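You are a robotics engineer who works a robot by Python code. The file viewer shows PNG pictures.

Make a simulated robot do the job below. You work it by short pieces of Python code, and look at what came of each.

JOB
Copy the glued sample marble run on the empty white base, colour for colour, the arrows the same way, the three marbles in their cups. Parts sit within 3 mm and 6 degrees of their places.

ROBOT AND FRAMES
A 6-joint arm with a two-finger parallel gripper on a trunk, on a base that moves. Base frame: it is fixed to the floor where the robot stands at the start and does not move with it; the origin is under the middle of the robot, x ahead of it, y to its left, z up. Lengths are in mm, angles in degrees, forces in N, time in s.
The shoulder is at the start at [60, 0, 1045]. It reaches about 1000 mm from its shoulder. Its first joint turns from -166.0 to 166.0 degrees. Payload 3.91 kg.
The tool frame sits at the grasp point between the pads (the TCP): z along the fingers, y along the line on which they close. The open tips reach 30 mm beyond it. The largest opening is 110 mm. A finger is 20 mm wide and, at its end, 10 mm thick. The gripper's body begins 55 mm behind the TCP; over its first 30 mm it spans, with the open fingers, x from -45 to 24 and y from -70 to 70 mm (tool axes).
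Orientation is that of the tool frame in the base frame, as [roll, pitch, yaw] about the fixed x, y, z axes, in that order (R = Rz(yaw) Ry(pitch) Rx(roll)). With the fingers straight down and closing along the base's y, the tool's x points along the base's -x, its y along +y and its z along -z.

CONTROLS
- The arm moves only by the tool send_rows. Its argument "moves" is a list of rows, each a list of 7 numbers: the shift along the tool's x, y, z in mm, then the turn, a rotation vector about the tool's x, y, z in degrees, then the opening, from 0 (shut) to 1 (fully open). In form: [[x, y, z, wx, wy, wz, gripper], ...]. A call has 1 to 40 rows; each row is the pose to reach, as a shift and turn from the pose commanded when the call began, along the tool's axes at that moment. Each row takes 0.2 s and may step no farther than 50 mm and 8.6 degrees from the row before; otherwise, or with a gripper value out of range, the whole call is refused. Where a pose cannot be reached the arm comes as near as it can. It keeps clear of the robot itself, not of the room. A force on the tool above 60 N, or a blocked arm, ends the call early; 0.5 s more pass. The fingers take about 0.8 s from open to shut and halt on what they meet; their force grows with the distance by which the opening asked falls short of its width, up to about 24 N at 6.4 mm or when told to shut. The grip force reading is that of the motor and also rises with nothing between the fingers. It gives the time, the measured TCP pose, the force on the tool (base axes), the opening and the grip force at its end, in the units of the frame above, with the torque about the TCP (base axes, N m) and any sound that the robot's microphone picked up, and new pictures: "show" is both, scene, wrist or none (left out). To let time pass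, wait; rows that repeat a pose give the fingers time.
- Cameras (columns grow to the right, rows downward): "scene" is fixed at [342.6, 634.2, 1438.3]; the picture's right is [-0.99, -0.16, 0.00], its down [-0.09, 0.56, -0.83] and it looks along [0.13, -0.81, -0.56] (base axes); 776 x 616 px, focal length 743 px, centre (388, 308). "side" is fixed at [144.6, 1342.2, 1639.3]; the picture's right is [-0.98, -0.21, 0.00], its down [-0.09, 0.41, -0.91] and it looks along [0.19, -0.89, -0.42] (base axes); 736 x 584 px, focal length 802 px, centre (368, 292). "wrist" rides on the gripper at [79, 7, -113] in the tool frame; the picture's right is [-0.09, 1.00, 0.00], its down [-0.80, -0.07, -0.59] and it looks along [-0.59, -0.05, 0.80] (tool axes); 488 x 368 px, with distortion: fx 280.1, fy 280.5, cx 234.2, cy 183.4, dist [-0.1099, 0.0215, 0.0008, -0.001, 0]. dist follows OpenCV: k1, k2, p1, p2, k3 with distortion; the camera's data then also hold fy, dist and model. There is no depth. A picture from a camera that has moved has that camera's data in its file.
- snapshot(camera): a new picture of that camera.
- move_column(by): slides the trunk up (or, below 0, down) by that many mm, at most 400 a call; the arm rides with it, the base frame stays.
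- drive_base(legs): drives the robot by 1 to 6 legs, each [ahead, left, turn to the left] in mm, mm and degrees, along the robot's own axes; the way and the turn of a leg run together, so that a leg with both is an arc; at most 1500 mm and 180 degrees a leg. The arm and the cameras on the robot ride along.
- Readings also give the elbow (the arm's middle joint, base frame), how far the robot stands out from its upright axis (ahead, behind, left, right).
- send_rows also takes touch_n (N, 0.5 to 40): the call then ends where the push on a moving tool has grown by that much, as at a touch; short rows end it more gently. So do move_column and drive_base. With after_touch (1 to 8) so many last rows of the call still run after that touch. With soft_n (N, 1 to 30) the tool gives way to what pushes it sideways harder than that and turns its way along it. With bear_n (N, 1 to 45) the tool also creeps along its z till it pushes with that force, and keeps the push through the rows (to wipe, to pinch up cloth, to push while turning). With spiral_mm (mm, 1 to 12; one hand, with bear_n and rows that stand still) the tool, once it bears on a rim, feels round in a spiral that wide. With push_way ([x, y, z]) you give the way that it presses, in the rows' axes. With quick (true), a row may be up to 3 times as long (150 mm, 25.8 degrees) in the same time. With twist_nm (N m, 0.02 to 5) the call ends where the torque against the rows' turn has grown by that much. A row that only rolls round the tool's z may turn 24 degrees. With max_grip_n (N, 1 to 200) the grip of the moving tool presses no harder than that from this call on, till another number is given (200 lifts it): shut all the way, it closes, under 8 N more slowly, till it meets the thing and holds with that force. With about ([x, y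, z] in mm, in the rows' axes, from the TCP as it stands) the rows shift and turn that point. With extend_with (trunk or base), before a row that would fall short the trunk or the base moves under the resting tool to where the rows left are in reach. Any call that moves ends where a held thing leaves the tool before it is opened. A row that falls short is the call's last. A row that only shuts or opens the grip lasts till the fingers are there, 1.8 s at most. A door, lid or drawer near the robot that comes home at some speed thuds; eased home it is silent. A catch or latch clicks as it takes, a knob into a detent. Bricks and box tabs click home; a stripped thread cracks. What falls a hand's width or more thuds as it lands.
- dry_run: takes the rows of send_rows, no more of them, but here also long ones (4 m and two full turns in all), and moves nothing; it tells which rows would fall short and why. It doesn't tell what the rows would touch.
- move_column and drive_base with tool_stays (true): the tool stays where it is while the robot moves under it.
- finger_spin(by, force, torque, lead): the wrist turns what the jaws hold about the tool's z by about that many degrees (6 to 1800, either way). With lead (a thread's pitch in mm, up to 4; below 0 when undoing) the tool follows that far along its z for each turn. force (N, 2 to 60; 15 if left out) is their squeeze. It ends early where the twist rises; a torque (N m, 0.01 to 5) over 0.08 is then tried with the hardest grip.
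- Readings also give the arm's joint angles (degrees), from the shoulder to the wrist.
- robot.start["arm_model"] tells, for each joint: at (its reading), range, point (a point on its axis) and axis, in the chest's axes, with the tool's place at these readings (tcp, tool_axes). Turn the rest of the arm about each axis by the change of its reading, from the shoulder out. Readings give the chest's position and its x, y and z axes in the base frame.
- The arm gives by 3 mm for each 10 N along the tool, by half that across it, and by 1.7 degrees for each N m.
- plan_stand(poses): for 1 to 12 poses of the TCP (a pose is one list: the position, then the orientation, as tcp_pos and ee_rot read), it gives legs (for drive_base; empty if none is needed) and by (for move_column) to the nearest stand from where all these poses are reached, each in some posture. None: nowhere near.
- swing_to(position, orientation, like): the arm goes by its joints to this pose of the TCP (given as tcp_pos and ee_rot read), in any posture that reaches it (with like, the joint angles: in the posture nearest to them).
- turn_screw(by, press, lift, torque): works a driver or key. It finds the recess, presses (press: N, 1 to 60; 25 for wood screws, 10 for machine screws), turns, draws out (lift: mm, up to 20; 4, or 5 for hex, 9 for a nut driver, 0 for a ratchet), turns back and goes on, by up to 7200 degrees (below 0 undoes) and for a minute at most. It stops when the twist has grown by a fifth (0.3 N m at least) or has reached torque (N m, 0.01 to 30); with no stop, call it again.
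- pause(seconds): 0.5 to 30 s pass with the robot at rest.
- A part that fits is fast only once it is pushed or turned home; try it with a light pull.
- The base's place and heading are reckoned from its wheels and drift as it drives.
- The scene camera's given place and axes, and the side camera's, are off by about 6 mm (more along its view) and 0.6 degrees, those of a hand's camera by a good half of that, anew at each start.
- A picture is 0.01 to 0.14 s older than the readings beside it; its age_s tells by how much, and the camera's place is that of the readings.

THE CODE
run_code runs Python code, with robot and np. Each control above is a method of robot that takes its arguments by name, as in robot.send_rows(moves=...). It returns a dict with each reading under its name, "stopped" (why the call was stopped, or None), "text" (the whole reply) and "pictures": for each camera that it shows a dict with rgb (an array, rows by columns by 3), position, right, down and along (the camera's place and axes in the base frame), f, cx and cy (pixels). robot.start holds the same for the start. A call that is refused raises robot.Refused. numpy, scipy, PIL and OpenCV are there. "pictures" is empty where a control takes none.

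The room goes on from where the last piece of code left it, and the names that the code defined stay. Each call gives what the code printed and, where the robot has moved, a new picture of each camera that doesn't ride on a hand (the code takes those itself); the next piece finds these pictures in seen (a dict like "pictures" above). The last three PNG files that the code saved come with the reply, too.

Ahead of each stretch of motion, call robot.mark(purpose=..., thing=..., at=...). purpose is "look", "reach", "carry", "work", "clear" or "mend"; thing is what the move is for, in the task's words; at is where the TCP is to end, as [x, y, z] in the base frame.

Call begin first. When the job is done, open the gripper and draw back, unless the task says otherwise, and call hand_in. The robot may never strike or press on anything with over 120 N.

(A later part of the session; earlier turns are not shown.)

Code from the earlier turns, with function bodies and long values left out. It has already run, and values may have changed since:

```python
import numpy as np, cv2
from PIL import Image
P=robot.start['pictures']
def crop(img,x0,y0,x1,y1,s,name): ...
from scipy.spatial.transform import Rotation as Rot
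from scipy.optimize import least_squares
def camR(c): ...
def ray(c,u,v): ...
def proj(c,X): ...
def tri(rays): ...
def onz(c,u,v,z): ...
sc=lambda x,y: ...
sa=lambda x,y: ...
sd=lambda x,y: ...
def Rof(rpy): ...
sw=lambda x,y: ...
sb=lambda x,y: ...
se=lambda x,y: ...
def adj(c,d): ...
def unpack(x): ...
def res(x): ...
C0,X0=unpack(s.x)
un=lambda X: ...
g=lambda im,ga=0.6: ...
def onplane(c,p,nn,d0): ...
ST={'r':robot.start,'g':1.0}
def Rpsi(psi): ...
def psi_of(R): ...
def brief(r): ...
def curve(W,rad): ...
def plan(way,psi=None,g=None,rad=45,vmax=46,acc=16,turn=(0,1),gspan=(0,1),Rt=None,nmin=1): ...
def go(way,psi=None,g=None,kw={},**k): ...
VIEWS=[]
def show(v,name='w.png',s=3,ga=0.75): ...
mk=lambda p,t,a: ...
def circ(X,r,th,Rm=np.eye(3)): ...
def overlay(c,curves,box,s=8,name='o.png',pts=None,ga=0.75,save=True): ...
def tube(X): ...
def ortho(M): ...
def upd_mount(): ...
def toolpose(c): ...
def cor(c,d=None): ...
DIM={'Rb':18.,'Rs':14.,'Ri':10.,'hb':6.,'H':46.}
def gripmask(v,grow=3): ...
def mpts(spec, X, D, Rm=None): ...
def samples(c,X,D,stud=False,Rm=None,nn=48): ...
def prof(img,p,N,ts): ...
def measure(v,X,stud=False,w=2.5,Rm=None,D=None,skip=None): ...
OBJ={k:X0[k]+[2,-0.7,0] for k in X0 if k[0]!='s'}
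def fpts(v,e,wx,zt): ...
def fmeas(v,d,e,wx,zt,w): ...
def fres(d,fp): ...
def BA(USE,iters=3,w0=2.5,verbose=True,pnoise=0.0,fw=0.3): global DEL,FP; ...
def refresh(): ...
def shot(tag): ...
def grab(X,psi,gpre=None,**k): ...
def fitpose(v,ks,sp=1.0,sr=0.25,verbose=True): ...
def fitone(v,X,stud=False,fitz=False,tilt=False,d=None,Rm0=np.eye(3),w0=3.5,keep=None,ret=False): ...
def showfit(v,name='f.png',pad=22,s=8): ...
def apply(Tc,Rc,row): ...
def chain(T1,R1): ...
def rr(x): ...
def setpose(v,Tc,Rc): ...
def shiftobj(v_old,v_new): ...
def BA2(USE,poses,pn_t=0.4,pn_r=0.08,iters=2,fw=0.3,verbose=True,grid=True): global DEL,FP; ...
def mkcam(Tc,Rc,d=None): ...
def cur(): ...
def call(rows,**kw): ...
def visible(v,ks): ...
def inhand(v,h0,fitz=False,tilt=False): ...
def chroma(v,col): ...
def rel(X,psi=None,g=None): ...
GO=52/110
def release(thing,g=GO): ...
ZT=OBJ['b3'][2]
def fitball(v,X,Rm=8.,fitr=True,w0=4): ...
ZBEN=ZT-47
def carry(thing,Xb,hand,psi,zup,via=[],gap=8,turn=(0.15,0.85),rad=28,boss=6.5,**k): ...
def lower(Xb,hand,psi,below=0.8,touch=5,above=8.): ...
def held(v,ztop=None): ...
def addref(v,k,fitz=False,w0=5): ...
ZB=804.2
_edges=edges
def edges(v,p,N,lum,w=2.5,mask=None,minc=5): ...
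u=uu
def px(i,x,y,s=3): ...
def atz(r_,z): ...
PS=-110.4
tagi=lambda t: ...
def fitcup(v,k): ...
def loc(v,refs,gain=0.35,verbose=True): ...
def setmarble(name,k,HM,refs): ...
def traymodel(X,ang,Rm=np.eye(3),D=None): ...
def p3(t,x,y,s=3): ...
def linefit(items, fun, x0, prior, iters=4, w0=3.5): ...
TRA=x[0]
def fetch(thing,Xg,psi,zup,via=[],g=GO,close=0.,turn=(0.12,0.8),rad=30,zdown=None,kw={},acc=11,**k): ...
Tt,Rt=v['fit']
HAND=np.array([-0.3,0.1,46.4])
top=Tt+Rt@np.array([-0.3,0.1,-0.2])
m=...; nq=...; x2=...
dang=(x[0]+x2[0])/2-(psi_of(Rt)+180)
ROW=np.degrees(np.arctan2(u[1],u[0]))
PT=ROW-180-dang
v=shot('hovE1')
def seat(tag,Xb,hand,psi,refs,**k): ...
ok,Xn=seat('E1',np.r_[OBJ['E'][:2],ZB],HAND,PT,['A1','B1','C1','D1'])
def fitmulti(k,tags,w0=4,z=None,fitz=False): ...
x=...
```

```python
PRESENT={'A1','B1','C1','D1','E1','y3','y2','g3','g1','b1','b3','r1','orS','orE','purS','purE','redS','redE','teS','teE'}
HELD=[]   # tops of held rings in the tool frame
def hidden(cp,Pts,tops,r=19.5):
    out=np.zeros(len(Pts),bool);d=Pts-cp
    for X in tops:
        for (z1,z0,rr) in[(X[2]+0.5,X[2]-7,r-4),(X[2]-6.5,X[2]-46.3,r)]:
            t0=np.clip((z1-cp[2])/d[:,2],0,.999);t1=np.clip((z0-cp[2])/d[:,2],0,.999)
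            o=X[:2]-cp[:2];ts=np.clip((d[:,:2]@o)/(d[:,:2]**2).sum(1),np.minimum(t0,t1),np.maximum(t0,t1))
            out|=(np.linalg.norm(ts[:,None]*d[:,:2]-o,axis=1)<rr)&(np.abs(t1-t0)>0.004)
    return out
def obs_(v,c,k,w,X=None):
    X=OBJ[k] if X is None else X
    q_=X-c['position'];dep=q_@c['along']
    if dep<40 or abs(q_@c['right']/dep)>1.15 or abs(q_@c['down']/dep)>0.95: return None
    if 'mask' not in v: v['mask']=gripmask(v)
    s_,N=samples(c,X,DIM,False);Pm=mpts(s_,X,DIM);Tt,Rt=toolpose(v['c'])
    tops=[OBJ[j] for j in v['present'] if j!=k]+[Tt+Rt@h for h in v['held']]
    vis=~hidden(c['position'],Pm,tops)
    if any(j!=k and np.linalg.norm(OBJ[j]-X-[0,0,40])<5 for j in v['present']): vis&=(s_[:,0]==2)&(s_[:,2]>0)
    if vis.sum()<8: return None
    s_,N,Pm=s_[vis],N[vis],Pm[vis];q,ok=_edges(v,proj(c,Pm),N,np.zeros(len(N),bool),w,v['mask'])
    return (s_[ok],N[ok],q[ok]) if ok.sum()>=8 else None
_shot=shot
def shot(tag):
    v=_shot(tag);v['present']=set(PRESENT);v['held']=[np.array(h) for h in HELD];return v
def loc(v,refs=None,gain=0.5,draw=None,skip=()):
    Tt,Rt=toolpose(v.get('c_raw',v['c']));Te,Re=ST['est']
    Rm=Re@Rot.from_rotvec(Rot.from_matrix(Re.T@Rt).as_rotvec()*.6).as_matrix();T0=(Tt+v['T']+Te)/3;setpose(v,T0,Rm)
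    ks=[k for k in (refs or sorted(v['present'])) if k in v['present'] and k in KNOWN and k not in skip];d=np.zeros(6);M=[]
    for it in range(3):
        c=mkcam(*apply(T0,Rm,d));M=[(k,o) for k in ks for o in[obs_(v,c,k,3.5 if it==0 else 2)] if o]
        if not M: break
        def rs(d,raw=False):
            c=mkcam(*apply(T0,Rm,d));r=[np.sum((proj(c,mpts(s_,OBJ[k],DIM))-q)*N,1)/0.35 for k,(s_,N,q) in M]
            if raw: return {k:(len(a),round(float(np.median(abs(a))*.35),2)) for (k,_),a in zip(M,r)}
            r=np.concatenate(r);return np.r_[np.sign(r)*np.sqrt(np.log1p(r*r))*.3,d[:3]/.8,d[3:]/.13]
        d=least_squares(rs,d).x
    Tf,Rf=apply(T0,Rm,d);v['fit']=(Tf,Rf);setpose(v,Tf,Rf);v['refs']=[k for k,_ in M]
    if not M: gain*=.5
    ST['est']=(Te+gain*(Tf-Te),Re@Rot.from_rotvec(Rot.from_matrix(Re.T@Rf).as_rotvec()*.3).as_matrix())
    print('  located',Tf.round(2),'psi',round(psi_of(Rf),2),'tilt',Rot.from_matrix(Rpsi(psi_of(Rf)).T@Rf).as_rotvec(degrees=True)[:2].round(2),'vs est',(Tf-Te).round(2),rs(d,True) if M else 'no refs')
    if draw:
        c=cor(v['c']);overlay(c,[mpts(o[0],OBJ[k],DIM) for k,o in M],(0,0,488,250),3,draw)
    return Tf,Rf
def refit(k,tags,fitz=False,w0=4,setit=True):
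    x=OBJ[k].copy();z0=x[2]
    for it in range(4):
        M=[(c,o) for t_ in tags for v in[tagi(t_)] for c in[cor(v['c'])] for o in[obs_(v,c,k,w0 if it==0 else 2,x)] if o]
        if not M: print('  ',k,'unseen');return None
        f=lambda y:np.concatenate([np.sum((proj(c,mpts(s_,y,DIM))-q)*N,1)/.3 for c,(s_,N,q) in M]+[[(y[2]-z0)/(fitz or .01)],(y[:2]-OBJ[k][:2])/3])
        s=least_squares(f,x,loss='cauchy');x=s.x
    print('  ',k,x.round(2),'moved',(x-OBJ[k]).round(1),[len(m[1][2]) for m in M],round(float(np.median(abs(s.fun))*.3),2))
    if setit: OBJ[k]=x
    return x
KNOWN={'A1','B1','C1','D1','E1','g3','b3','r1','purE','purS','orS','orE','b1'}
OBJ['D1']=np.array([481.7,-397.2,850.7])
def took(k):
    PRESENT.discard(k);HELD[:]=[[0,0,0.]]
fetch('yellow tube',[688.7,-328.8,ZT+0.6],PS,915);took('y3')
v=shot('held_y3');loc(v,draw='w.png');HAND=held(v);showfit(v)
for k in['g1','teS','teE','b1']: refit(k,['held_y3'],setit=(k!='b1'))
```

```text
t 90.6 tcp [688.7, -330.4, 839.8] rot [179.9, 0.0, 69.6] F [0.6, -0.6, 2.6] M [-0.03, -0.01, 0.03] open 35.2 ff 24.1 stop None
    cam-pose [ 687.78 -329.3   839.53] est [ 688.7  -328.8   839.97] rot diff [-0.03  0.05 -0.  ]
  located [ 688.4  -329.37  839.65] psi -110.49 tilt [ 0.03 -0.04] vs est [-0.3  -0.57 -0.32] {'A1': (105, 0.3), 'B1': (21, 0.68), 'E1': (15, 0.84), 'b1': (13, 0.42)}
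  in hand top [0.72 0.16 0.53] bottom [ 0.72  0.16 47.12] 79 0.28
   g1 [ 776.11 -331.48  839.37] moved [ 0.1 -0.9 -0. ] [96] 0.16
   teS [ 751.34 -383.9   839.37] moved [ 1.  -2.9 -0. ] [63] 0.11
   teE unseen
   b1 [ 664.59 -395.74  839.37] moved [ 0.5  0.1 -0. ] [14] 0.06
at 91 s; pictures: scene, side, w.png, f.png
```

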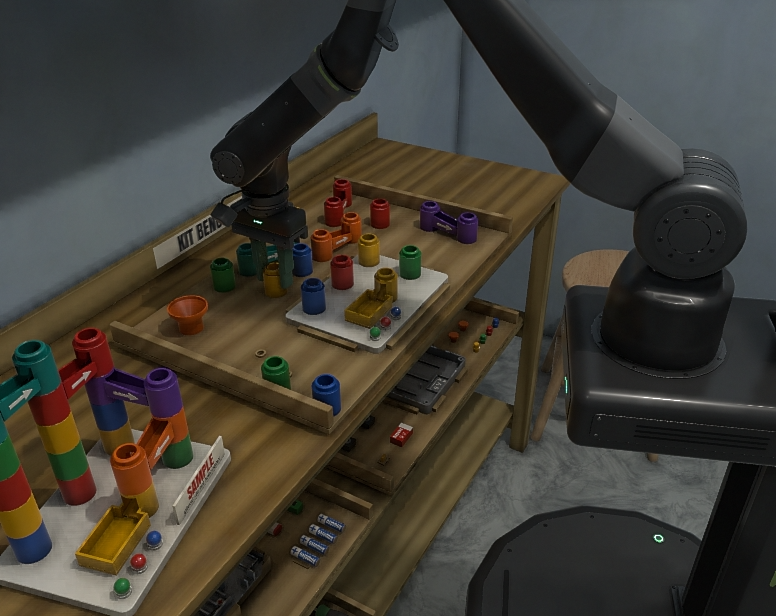

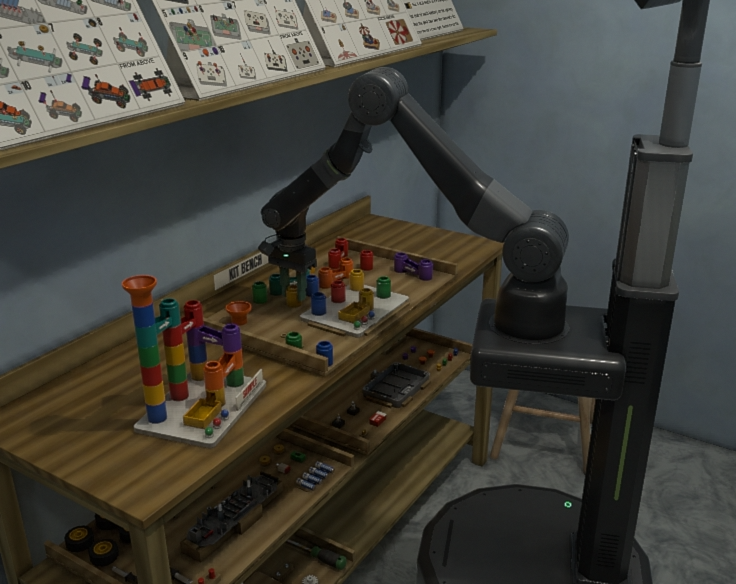

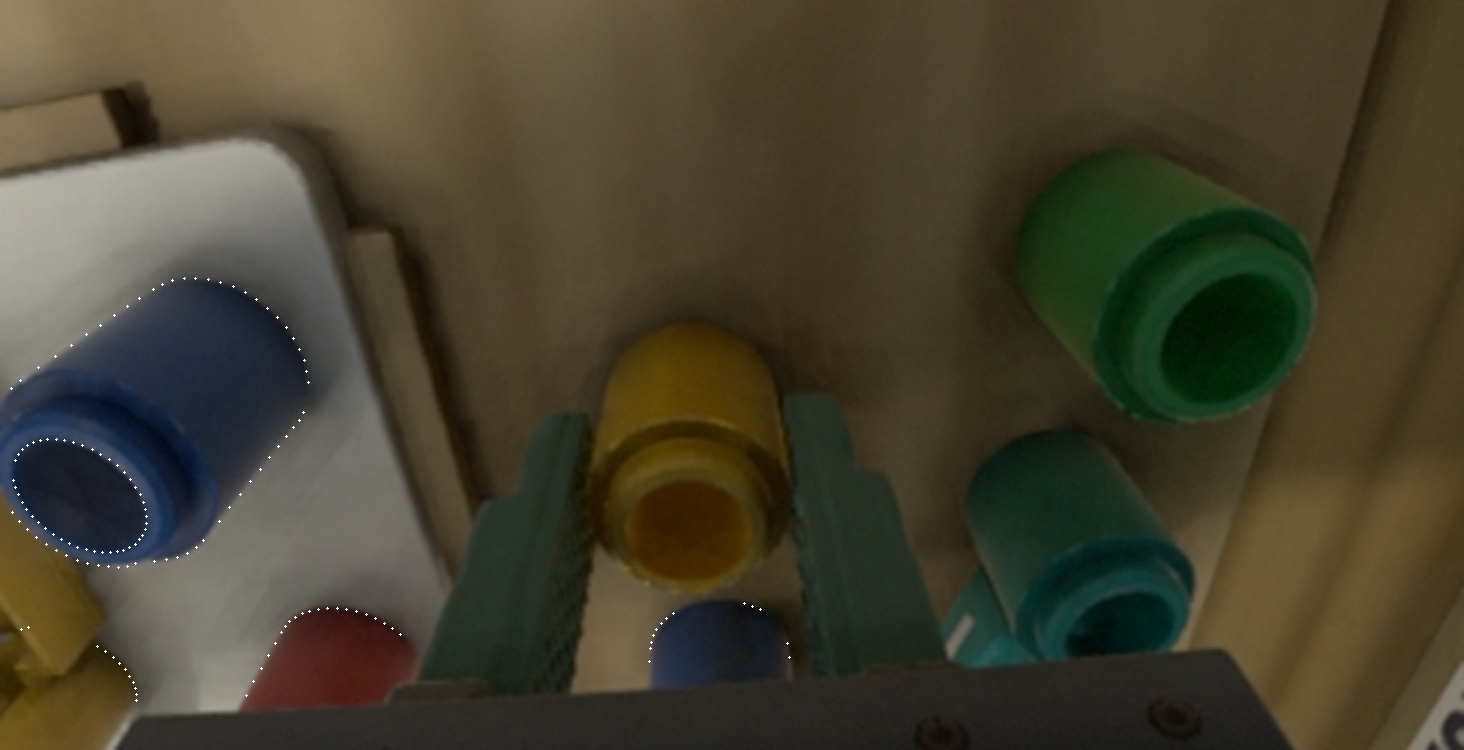

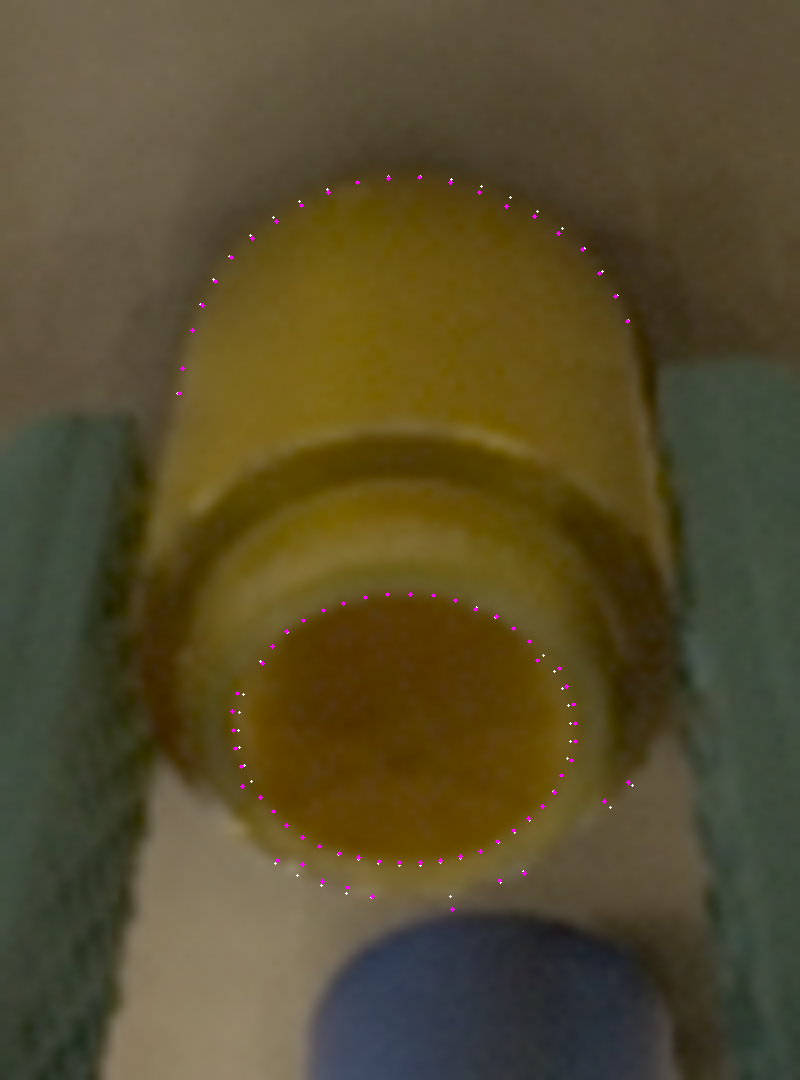

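```python
KNOWN|={'g1','teS'};HELD[:]=[HAND-[0,0,46.6]]
def aim(col,lev):
    below=OBJ[f'{col}{lev-1}'][:2];return np.r_[0.5*below+0.5*OBJ[col][:2],ZB+40*(lev-1)]
Xb=aim('A',2)
carry('yellow tube',Xb,HAND,PS,928,gap=5,acc=9,vmax=40,rad=25)
v=shot('hovA2');loc(v,draw='w.png');refit('A1',['hovA2'],setit=False)
```

```text
t 93.0 tcp [613.2, -274.8, 903.3] rot [-180.0, 0.0, 69.6] F [0.5, 0.5, -0.4] M [-0.02, 0.03, -0.02] open 35.2 ff 24.2 stop None
    cam-pose [ 611.21 -274.36  903.09] est [ 611.58 -275.66  902.82] rot diff [0.11 0.09 0.11]
  located [ 612.21 -274.99  902.36] psi -110.45 tilt [0.13 0.02] vs est [ 0.64  0.67 -0.46] {'A1': (31, 0.25), 'B1': (44, 0.3), 'E1': (14, 0.58), 'b1': (46, 0.12), 'g1': (71, 0.21), 'teS': (110, 0.19)}
   A1 [ 611.98 -275.06  850.7 ] moved [-0.1  0.1 -0. ] [29] 0.17
at 93 s; pictures: scene, side, w.png
```

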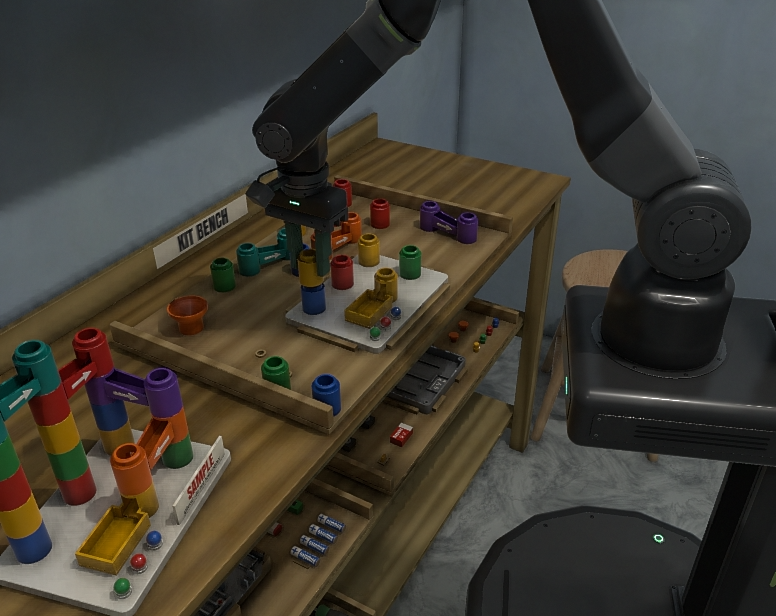

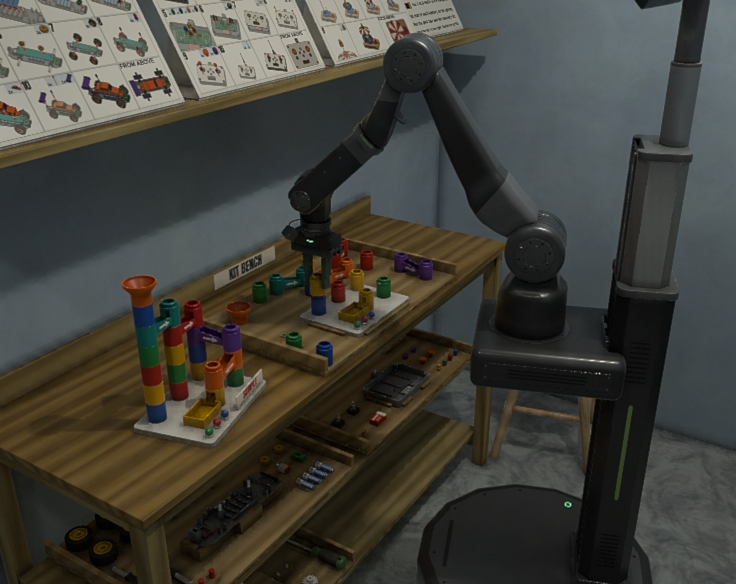

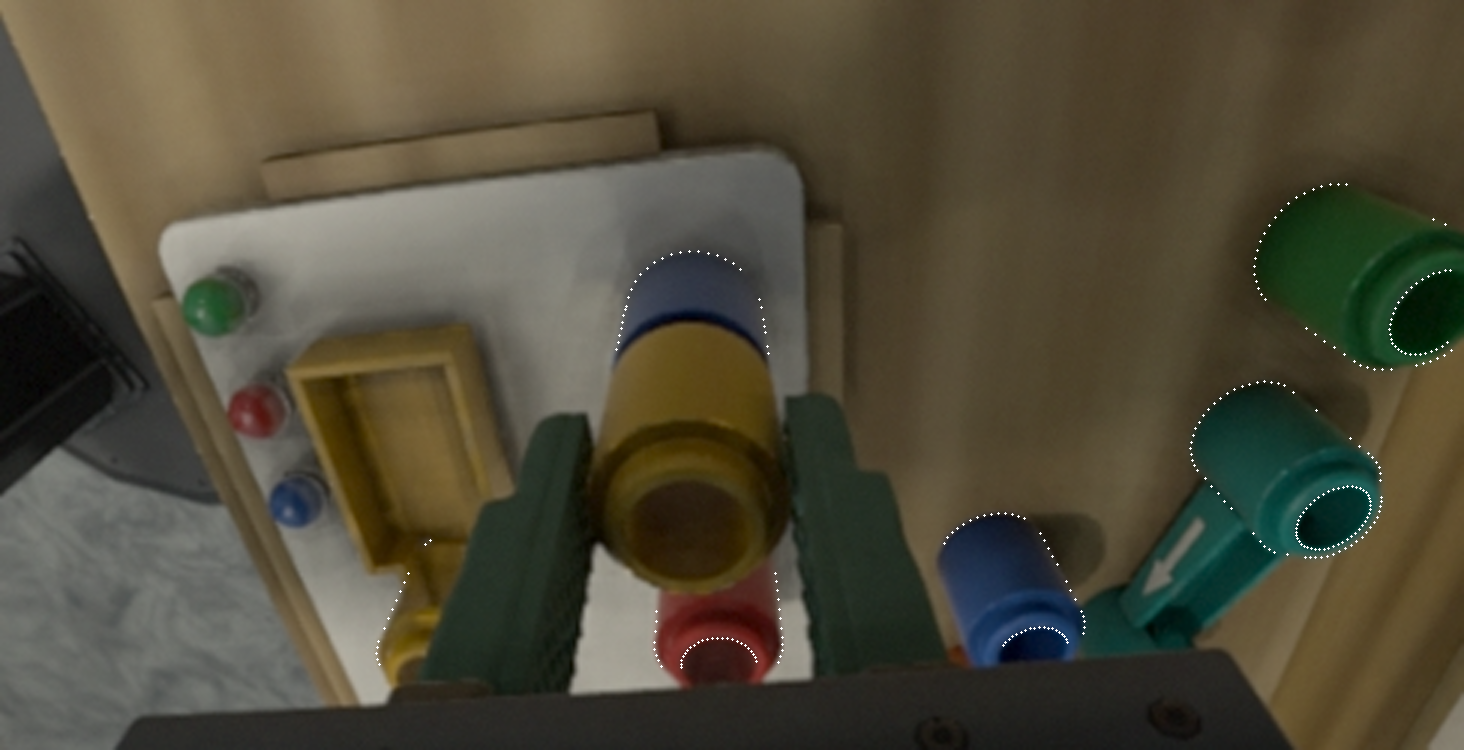

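```python
def placed(k,Xn,lev):
    OBJ[k]=np.r_[Xn[:2],850.7+40*(lev-1)];PRESENT.add(k);KNOWN.add(k)
ok,Xn=seat('A2',Xb,HAND,PS,None)
if ok: placed('A2',Xn,2);HELD[:]=[];release('yellow tube')
refit('teE',['hovA2','downA2'])
def rampbox(S,E,w,za,zb,ha):
    a=(E-S)/np.linalg.norm(E-S);b=np.array([-a[1],a[0],0]);L=[]
    for sg in(-1,1):
        for dz in(0,ha):
            L.append(np.linspace(S+a*16+b*sg*w+[0,0,za+dz-47],S+a*64+b*sg*w+[0,0,zb+dz-47],16))
    return L
ims=[]
for t_,s_,e_,box in[('hovD1','orS','orE',(388,100,488,200)),('held_tray','purS','purE',(345,120,445,220)),('hovA2','teS','teE',(350,140,450,240))]:
    c=cor(tagi(t_)['c']);ims.append(np.vstack([overlay(c,[],box,5,save=False,ga=.6),overlay(c,rampbox(OBJ[s_],OBJ[e_],12,12,7,18),box,5,save=False,ga=.6)]))
Image.fromarray(np.hstack(ims)).save('a.png')
c=dict(C0['scene']);c['rgb']=P['scene']['rgb']
overlay(c,rampbox(X0['orS'],X0['orE'],12,12,7,18)+rampbox(X0['teS'],X0['teE'],12,12,7,18),(230,200,370,285),10,'b.png')
```

```text
seat tcp [ 611.58 -275.66  891.32]
t 94.8 tcp [611.8, -276.5, 892.7] rot [-180.0, 0.0, 69.6] F [0.4, 0.2, -0.2] M [0.03, 0.01, 0.01] open 35.2 ff 24.1 stop stopped in row 5: the force on the tool changed by as much as was asked; the commanded pose now lies on the row's line, as far along as the tool got
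    stopped in row 5: the force on the tool changed by as much as was asked; the commanded pose now lies on the row's line, as far along as the tool got
    cam-pose [ 611.48 -275.74  891.7 ] est [ 611.64 -276.12  892.2 ] rot diff [-0.04  0.14 -0.  ]
  located [ 611.31 -276.18  891.8 ] psi -110.42 tilt [0.03 0.04] vs est [-0.27 -0.52 -0.4 ] {'A1': (28, 0.28), 'B1': (27, 0.36), 'E1': (13, 0.73), 'b1': (25, 0.13), 'g1': (51, 0.11), 'teS': (108, 0.22)}
  part foot off by [-0.28 -0.48  0.48]
t 95.5 tcp [612.4, -275.9, 892.7] rot [-180.0, 0.0, 69.6] F [-0.2, 0.0, -0.1] M [-0.03, -0.02, 0.03] open 51.9 ff 0.0 stop None
    mean force: [0.16, 0.02, 0.26]
    cam-pose [ 611.32 -275.22  891.92] est [ 611.44 -275.92  892.2 ] rot diff [ 0.07 -0.02  0.01]
   teE [ 700.57 -445.12  839.37] moved [ 0.2  0.5 -0. ] [16, 11] 0.14
at 95 s; pictures: scene, side, a.png, b.png
```

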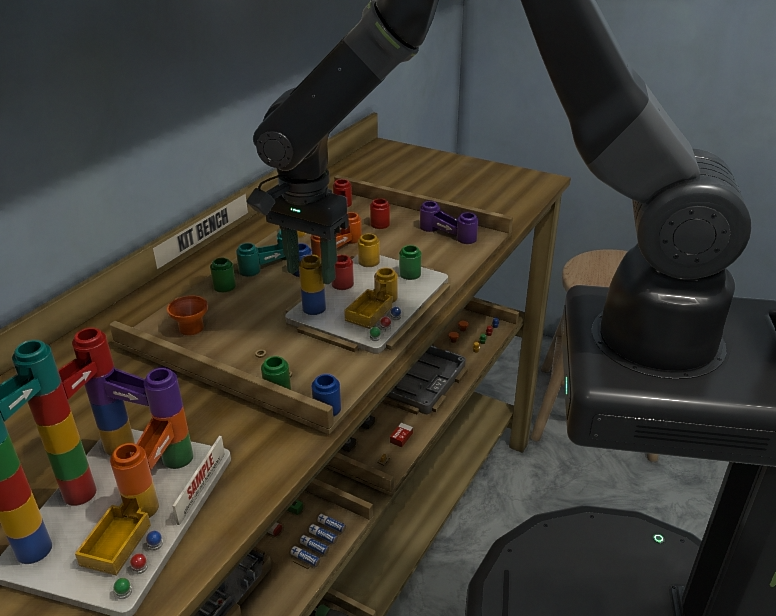

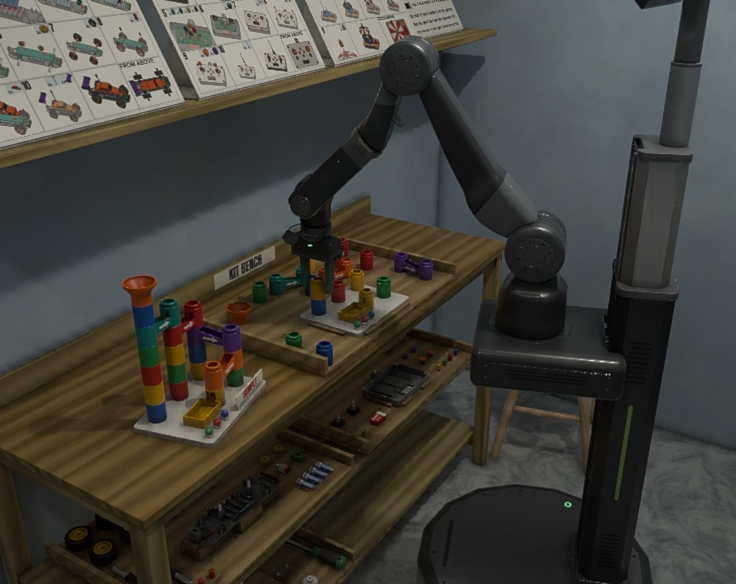

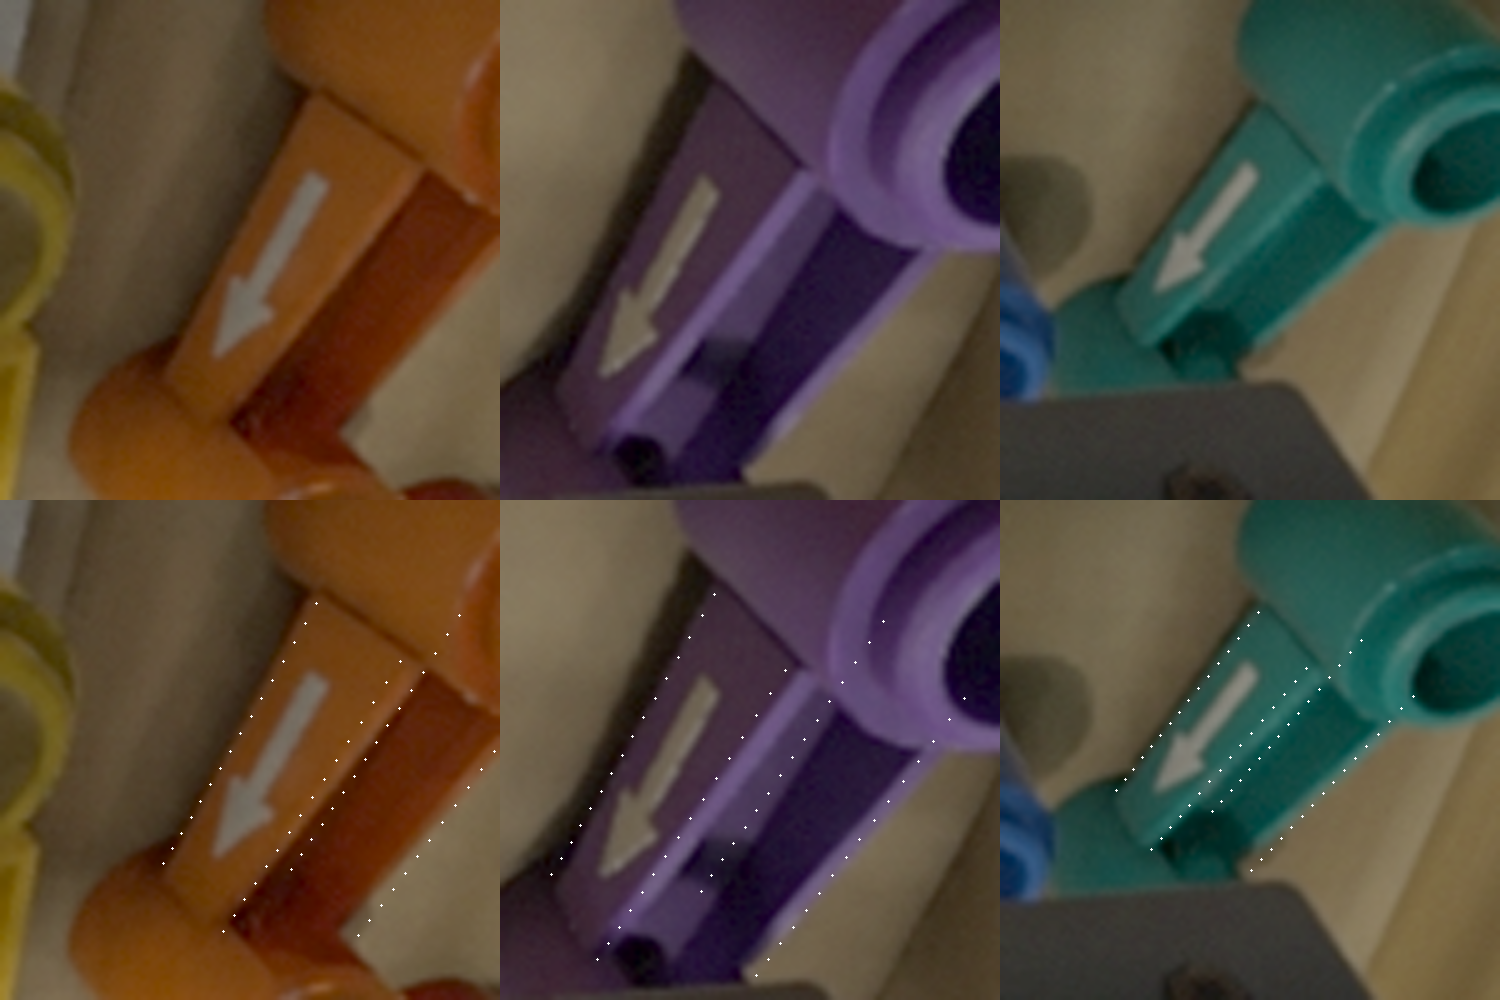

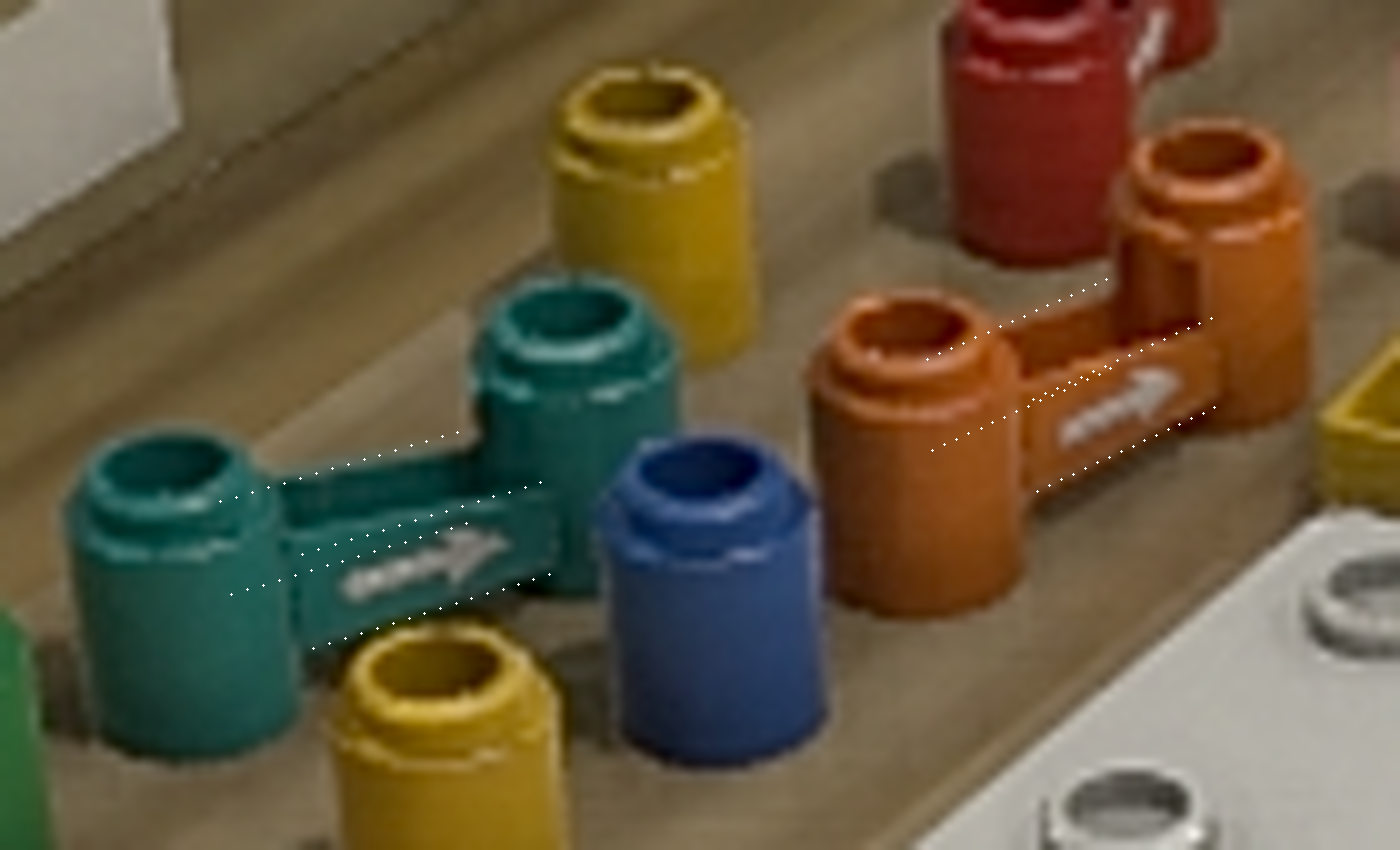

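```python
ZR=ZBEN+39
def rampinfo(s_,e_):
    S,E=OBJ[s_],OBJ[e_];d=E-S;return (S+E)/2,np.degrees(np.arctan2(d[1],d[0])),np.linalg.norm(d)
mid,ang,L=rampinfo('orS','orE');print(mid,ang,L)
fetch('orange ramp',[*mid[:2],ZR],ang,950,g=44/110,zdown=925,rad=28)
PRESENT-={'orS','orE'};HELD[:]=[[40,0,-8],[-40,0,-8]]
v=shot('held_or');loc(v,draw='w.png')
Tt,Rt=v['fit'];top,bot=inhand(v,[40,0,Tt[2]-ZT+0.2]);showfit(v)
```

```text
[ 623.65622953 -484.02884893  839.36753916] -117.89282507819709 79.2847338716623
t 98.6 tcp [623.8, -484.8, 829.6] rot [-179.9, -0.3, 62.3] F [-0.1, -0.3, -0.2] M [0.0, 0.02, 0.02] open 23.9 ff 24.3 stop None
    cam-pose [ 622.05 -485.02  831.41] est [ 623.66 -484.03  831.37] rot diff [ 0.18  0.23 -0.1 ]
  located [ 622.95 -484.77  831.02] psi -117.82 tilt [0.12 0.13] vs est [-0.71 -0.74 -0.35] {'C1': (87, 0.29)}
  in hand top [ 3.993e+01  1.000e-02 -8.150e+00] bottom [3.993e+01 1.000e-02 3.845e+01] 106 0.47
at 99 s; pictures: scene, side, w.png, f.png
```

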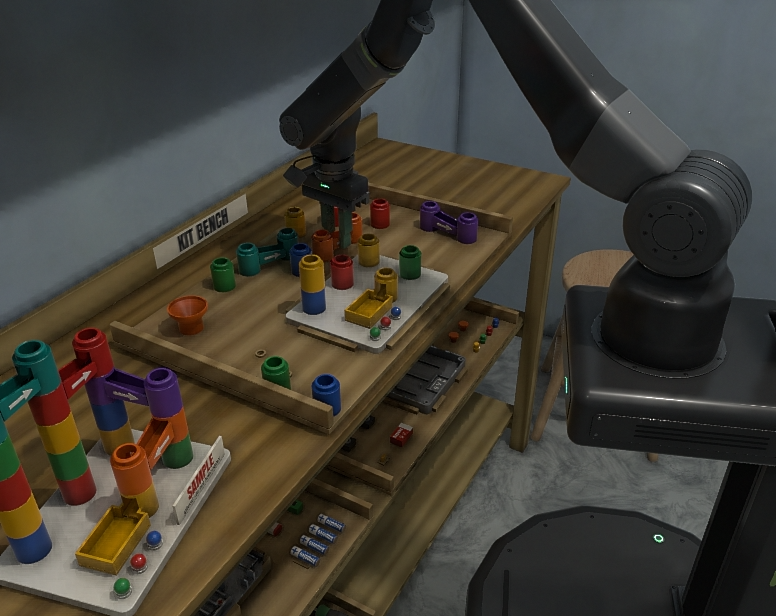

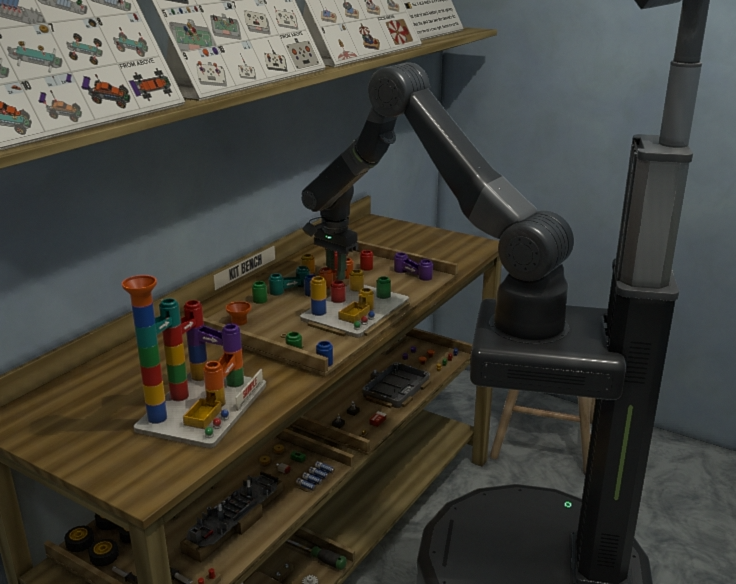

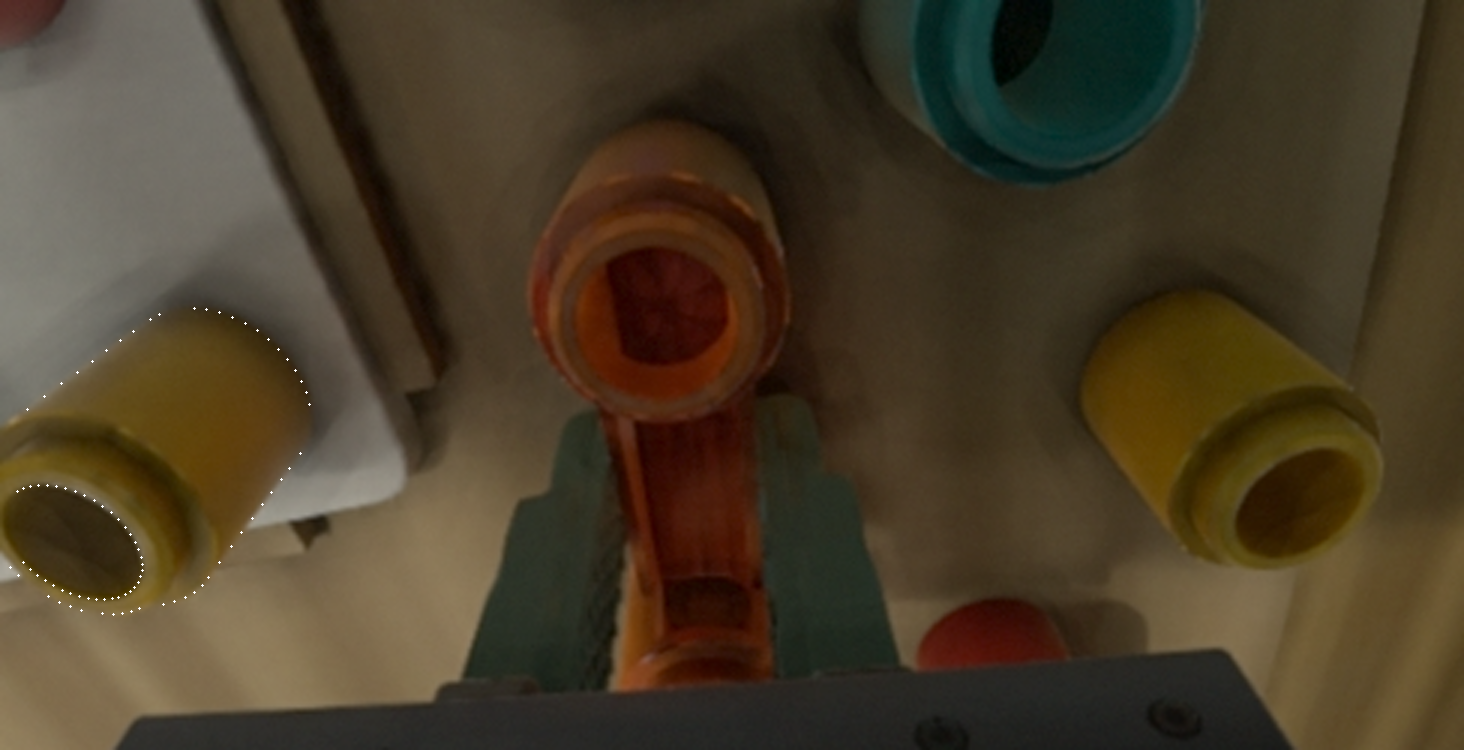

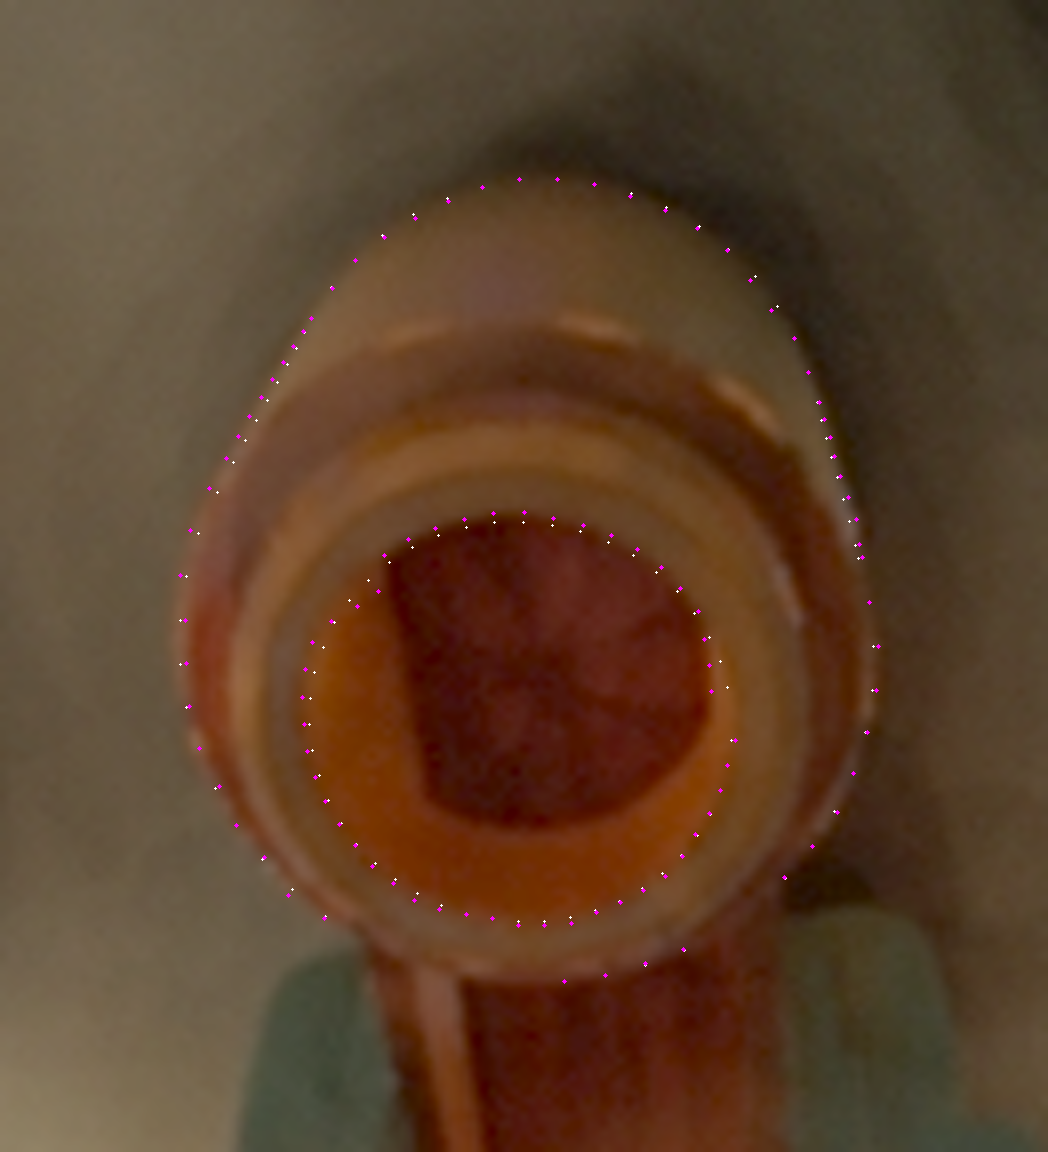

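```python
def plan(way,psi=None,g=None,rad=45,vmax=46,acc=12,turn=(0,1),gspan=(0,1),Rt=None,nmin=1):
    T0,R0=cur();pt,s=curve([T0]+list(way),rad);L=s[-1]
    p0=psi_of(R0);psi=p0 if psi is None else psi;g0=ST['g'];g=g0 if g is None else g
    Rt=Rpsi(psi) if Rt is None else Rt
    resid=Rot.from_matrix((Rot.from_euler('z',psi-p0,degrees=True).as_matrix()@R0).T@Rt).as_rotvec()
    lin=lambda f,ab:np.clip((f-ab[0])/(ab[1]-ab[0]),0,1)
    F=np.linspace(0,1,801);t=lin(F,turn);wt=np.clip(np.minimum(t,1-t)/0.15,0,1);A=np.cumsum(wt);A=(psi-p0)*(A-A[0])/(A[-1]-A[0])
    cost=np.r_[0,np.cumsum(((np.diff(F)*L/vmax)**4+(np.abs(np.diff(A))/8.3)**4)**.25)]
    for N in range(nmin,200):
        k=np.arange(N)+.5;w=np.minimum(np.minimum(k,N-k)*acc/vmax,1.)
        if w.sum()>=cost[-1]: break
    f=np.interp(np.cumsum(w)/w.sum()*cost[-1],cost,F);ang=np.interp(f,F,A);rows=[];pp=[]
    for i in range(N):
        X=np.array([np.interp(f[i]*L,s,pt[:,j]) for j in range(3)]);pp.append(np.r_[X,p0+ang[i]])
        Ri=Rot.from_euler('z',ang[i],degrees=True).as_matrix()@R0@Rot.from_rotvec(resid*f[i]).as_matrix()
        rows.append(list(R0.T@(X-T0))+list(np.degrees(Rot.from_matrix(R0.T@Ri).as_rotvec()))+[float(g0+(g-g0)*lin(f[i],gspan))])
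    return rows,np.array(pp)
refit('y2',['held_or']);refit('teE',['held_or']);refit('redS',['held_or'],w0=5);KNOWN|={'y2','teE'}
HAND=np.array([bot[0]-40,0,bot[2]]);HELD[:]=[HAND+[40,0,-46.6],HAND+[-40,0,-46.6]]
Xb=np.array([495.15,-359.45,ZB+40]);PR=69.75
T0=cur()[0];Tg=Xb-Rpsi(PR)@HAND
rows,pp=plan([[*T0[:2],925],[*Tg[:2],925],[*Tg[:2],Tg[2]+11.5]],PR,rad=25,turn=(0.24,0.9),acc=10)
print(len(rows),pp.round(0)[::3],robot.dry_run(moves=[[float(a) for a in w] for w in rows])['text'])
mk('carry','orange ramp',Tg);call(rows)
v=shot('hov_or');loc(v,draw='w.png');inhand(v,HELD[0]);refit('D1',['hov_or'],setit=False)
```

```text
y2 [ 710.66 -526.27  839.37] moved [ 1.7 -2.   0. ] [108] 0.17
   teE [ 701.25 -446.26  839.37] moved [ 0.7 -1.1  0. ] [49] 0.47
   redS [ 650.58 -576.88  839.37] moved [ 0.7 -1.   0. ] [14] 0.08
30 [[ 623. -484.  836. -118.]
 [ 623. -484.  907. -117.]
 [ 609. -471.  925.  -92.]
 [ 594. -456.  925.  -68.]
 [ 579. -442.  925.  -44.]
 [ 565. -427.  925.  -20.]
 [ 550. -413.  925.    5.]
 [ 535. -398.  925.   29.]
 [ 520. -384.  925.   53.]
 [ 496. -361.  913.   70.]] would fall short: row 27, 28, 29, 30 (row 27: joint 6 at its end (1 is at the shoulder); short by 4.0 mm and 102.0 degrees; another posture of the arm reaches the last pose; with extend_with the robot looks for a place from which the rows are in reach)
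t 105.0 tcp [495.1, -358.5, 892.5] rot [180.0, 0.1, -110.3] F [-0.5, 0.0, 0.2] M [-0.01, -0.02, 0.0] open 23.9 ff 24.2 stop None
    cam-pose [ 495.15 -357.69  891.48] est [ 495.13 -359.51  894.15] rot diff [-0.01  0.01  0.05]
  located [ 495.6  -358.64  893.12] psi 69.85 tilt [ 0.12 -0.07] vs est [ 0.47  0.87 -1.03] {'B1': (105, 0.73), 'C1': (105, 0.29), 'D1': (23, 0.86), 'b1': (99, 0.32), 'g1': (62, 0.18), 'teS': (9, 0.51)}
  in hand top [40.16 -0.06 -8.15] bottom [40.16 -0.06 38.44] 104 0.24
   D1 [ 481.17 -396.6   850.7 ] moved [-0.5  0.6 -0. ] [23] 0.38
at 105 s; pictures: scene, side, w.png
```

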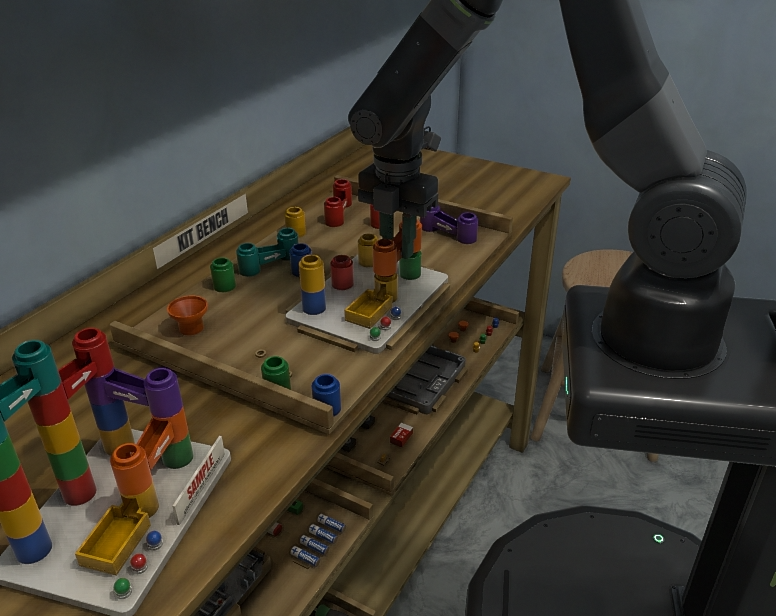

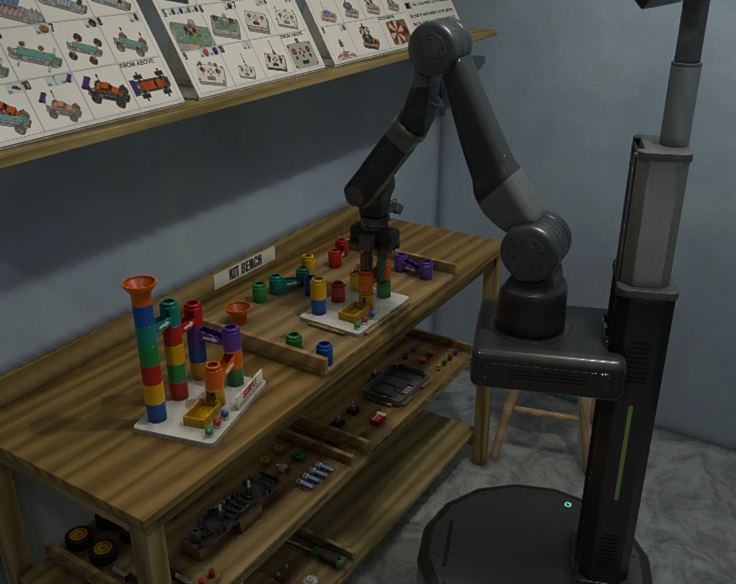

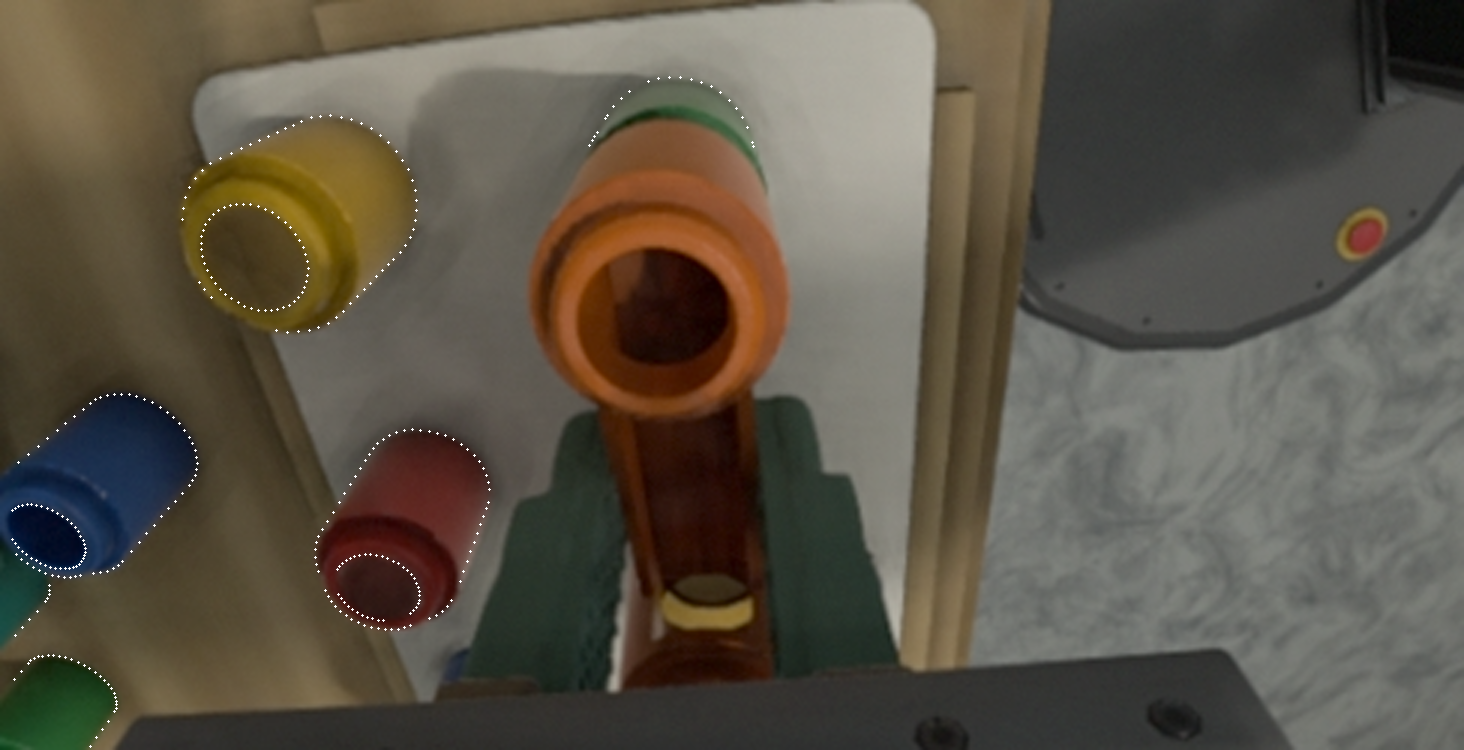

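```python
HAND=np.array([0.1,0,38.45])
ok,Xn=seat('_or',Xb,HAND,PR,None,below=0.5)
v=VIEWS[-1];inhand(v,HELD[0],fitz=1);show(v)
crop(g(robot.snapshot(camera='scene')['pictures']['scene']['rgb']),340,205,440,325,8,'a.png');print(ok)
```

```text
seat tcp [ 495.18 -359.36  882.65]
t 106.5 tcp [495.2, -358.6, 883.3] rot [-179.9, 0.0, -110.3] F [-1.4, 0.6, 0.4] M [-0.07, 0.04, -0.02] open 23.9 ff 23.9 stop None
    cam-pose [ 495.36 -358.03  882.99] est [ 495.18 -359.36  882.15] rot diff [-0.01  0.01  0.12]
  located [ 494.84 -358.54  883.01] psi 69.8 tilt [ 0.16 -0.1 ] vs est [-0.34  0.82  0.72] {'B1': (108, 0.84), 'C1': (110, 0.24), 'D1': (21, 0.41), 'b1': (80, 0.48), 'g1': (39, 0.21)}
  part foot off by [-0.22  0.85  0.36]
  in hand top [40.12 -0.05 -8.23] bottom [40.12 -0.05 38.36] 104 0.25
True
at 107 s; pictures: scene, side, w.png, a.png
```

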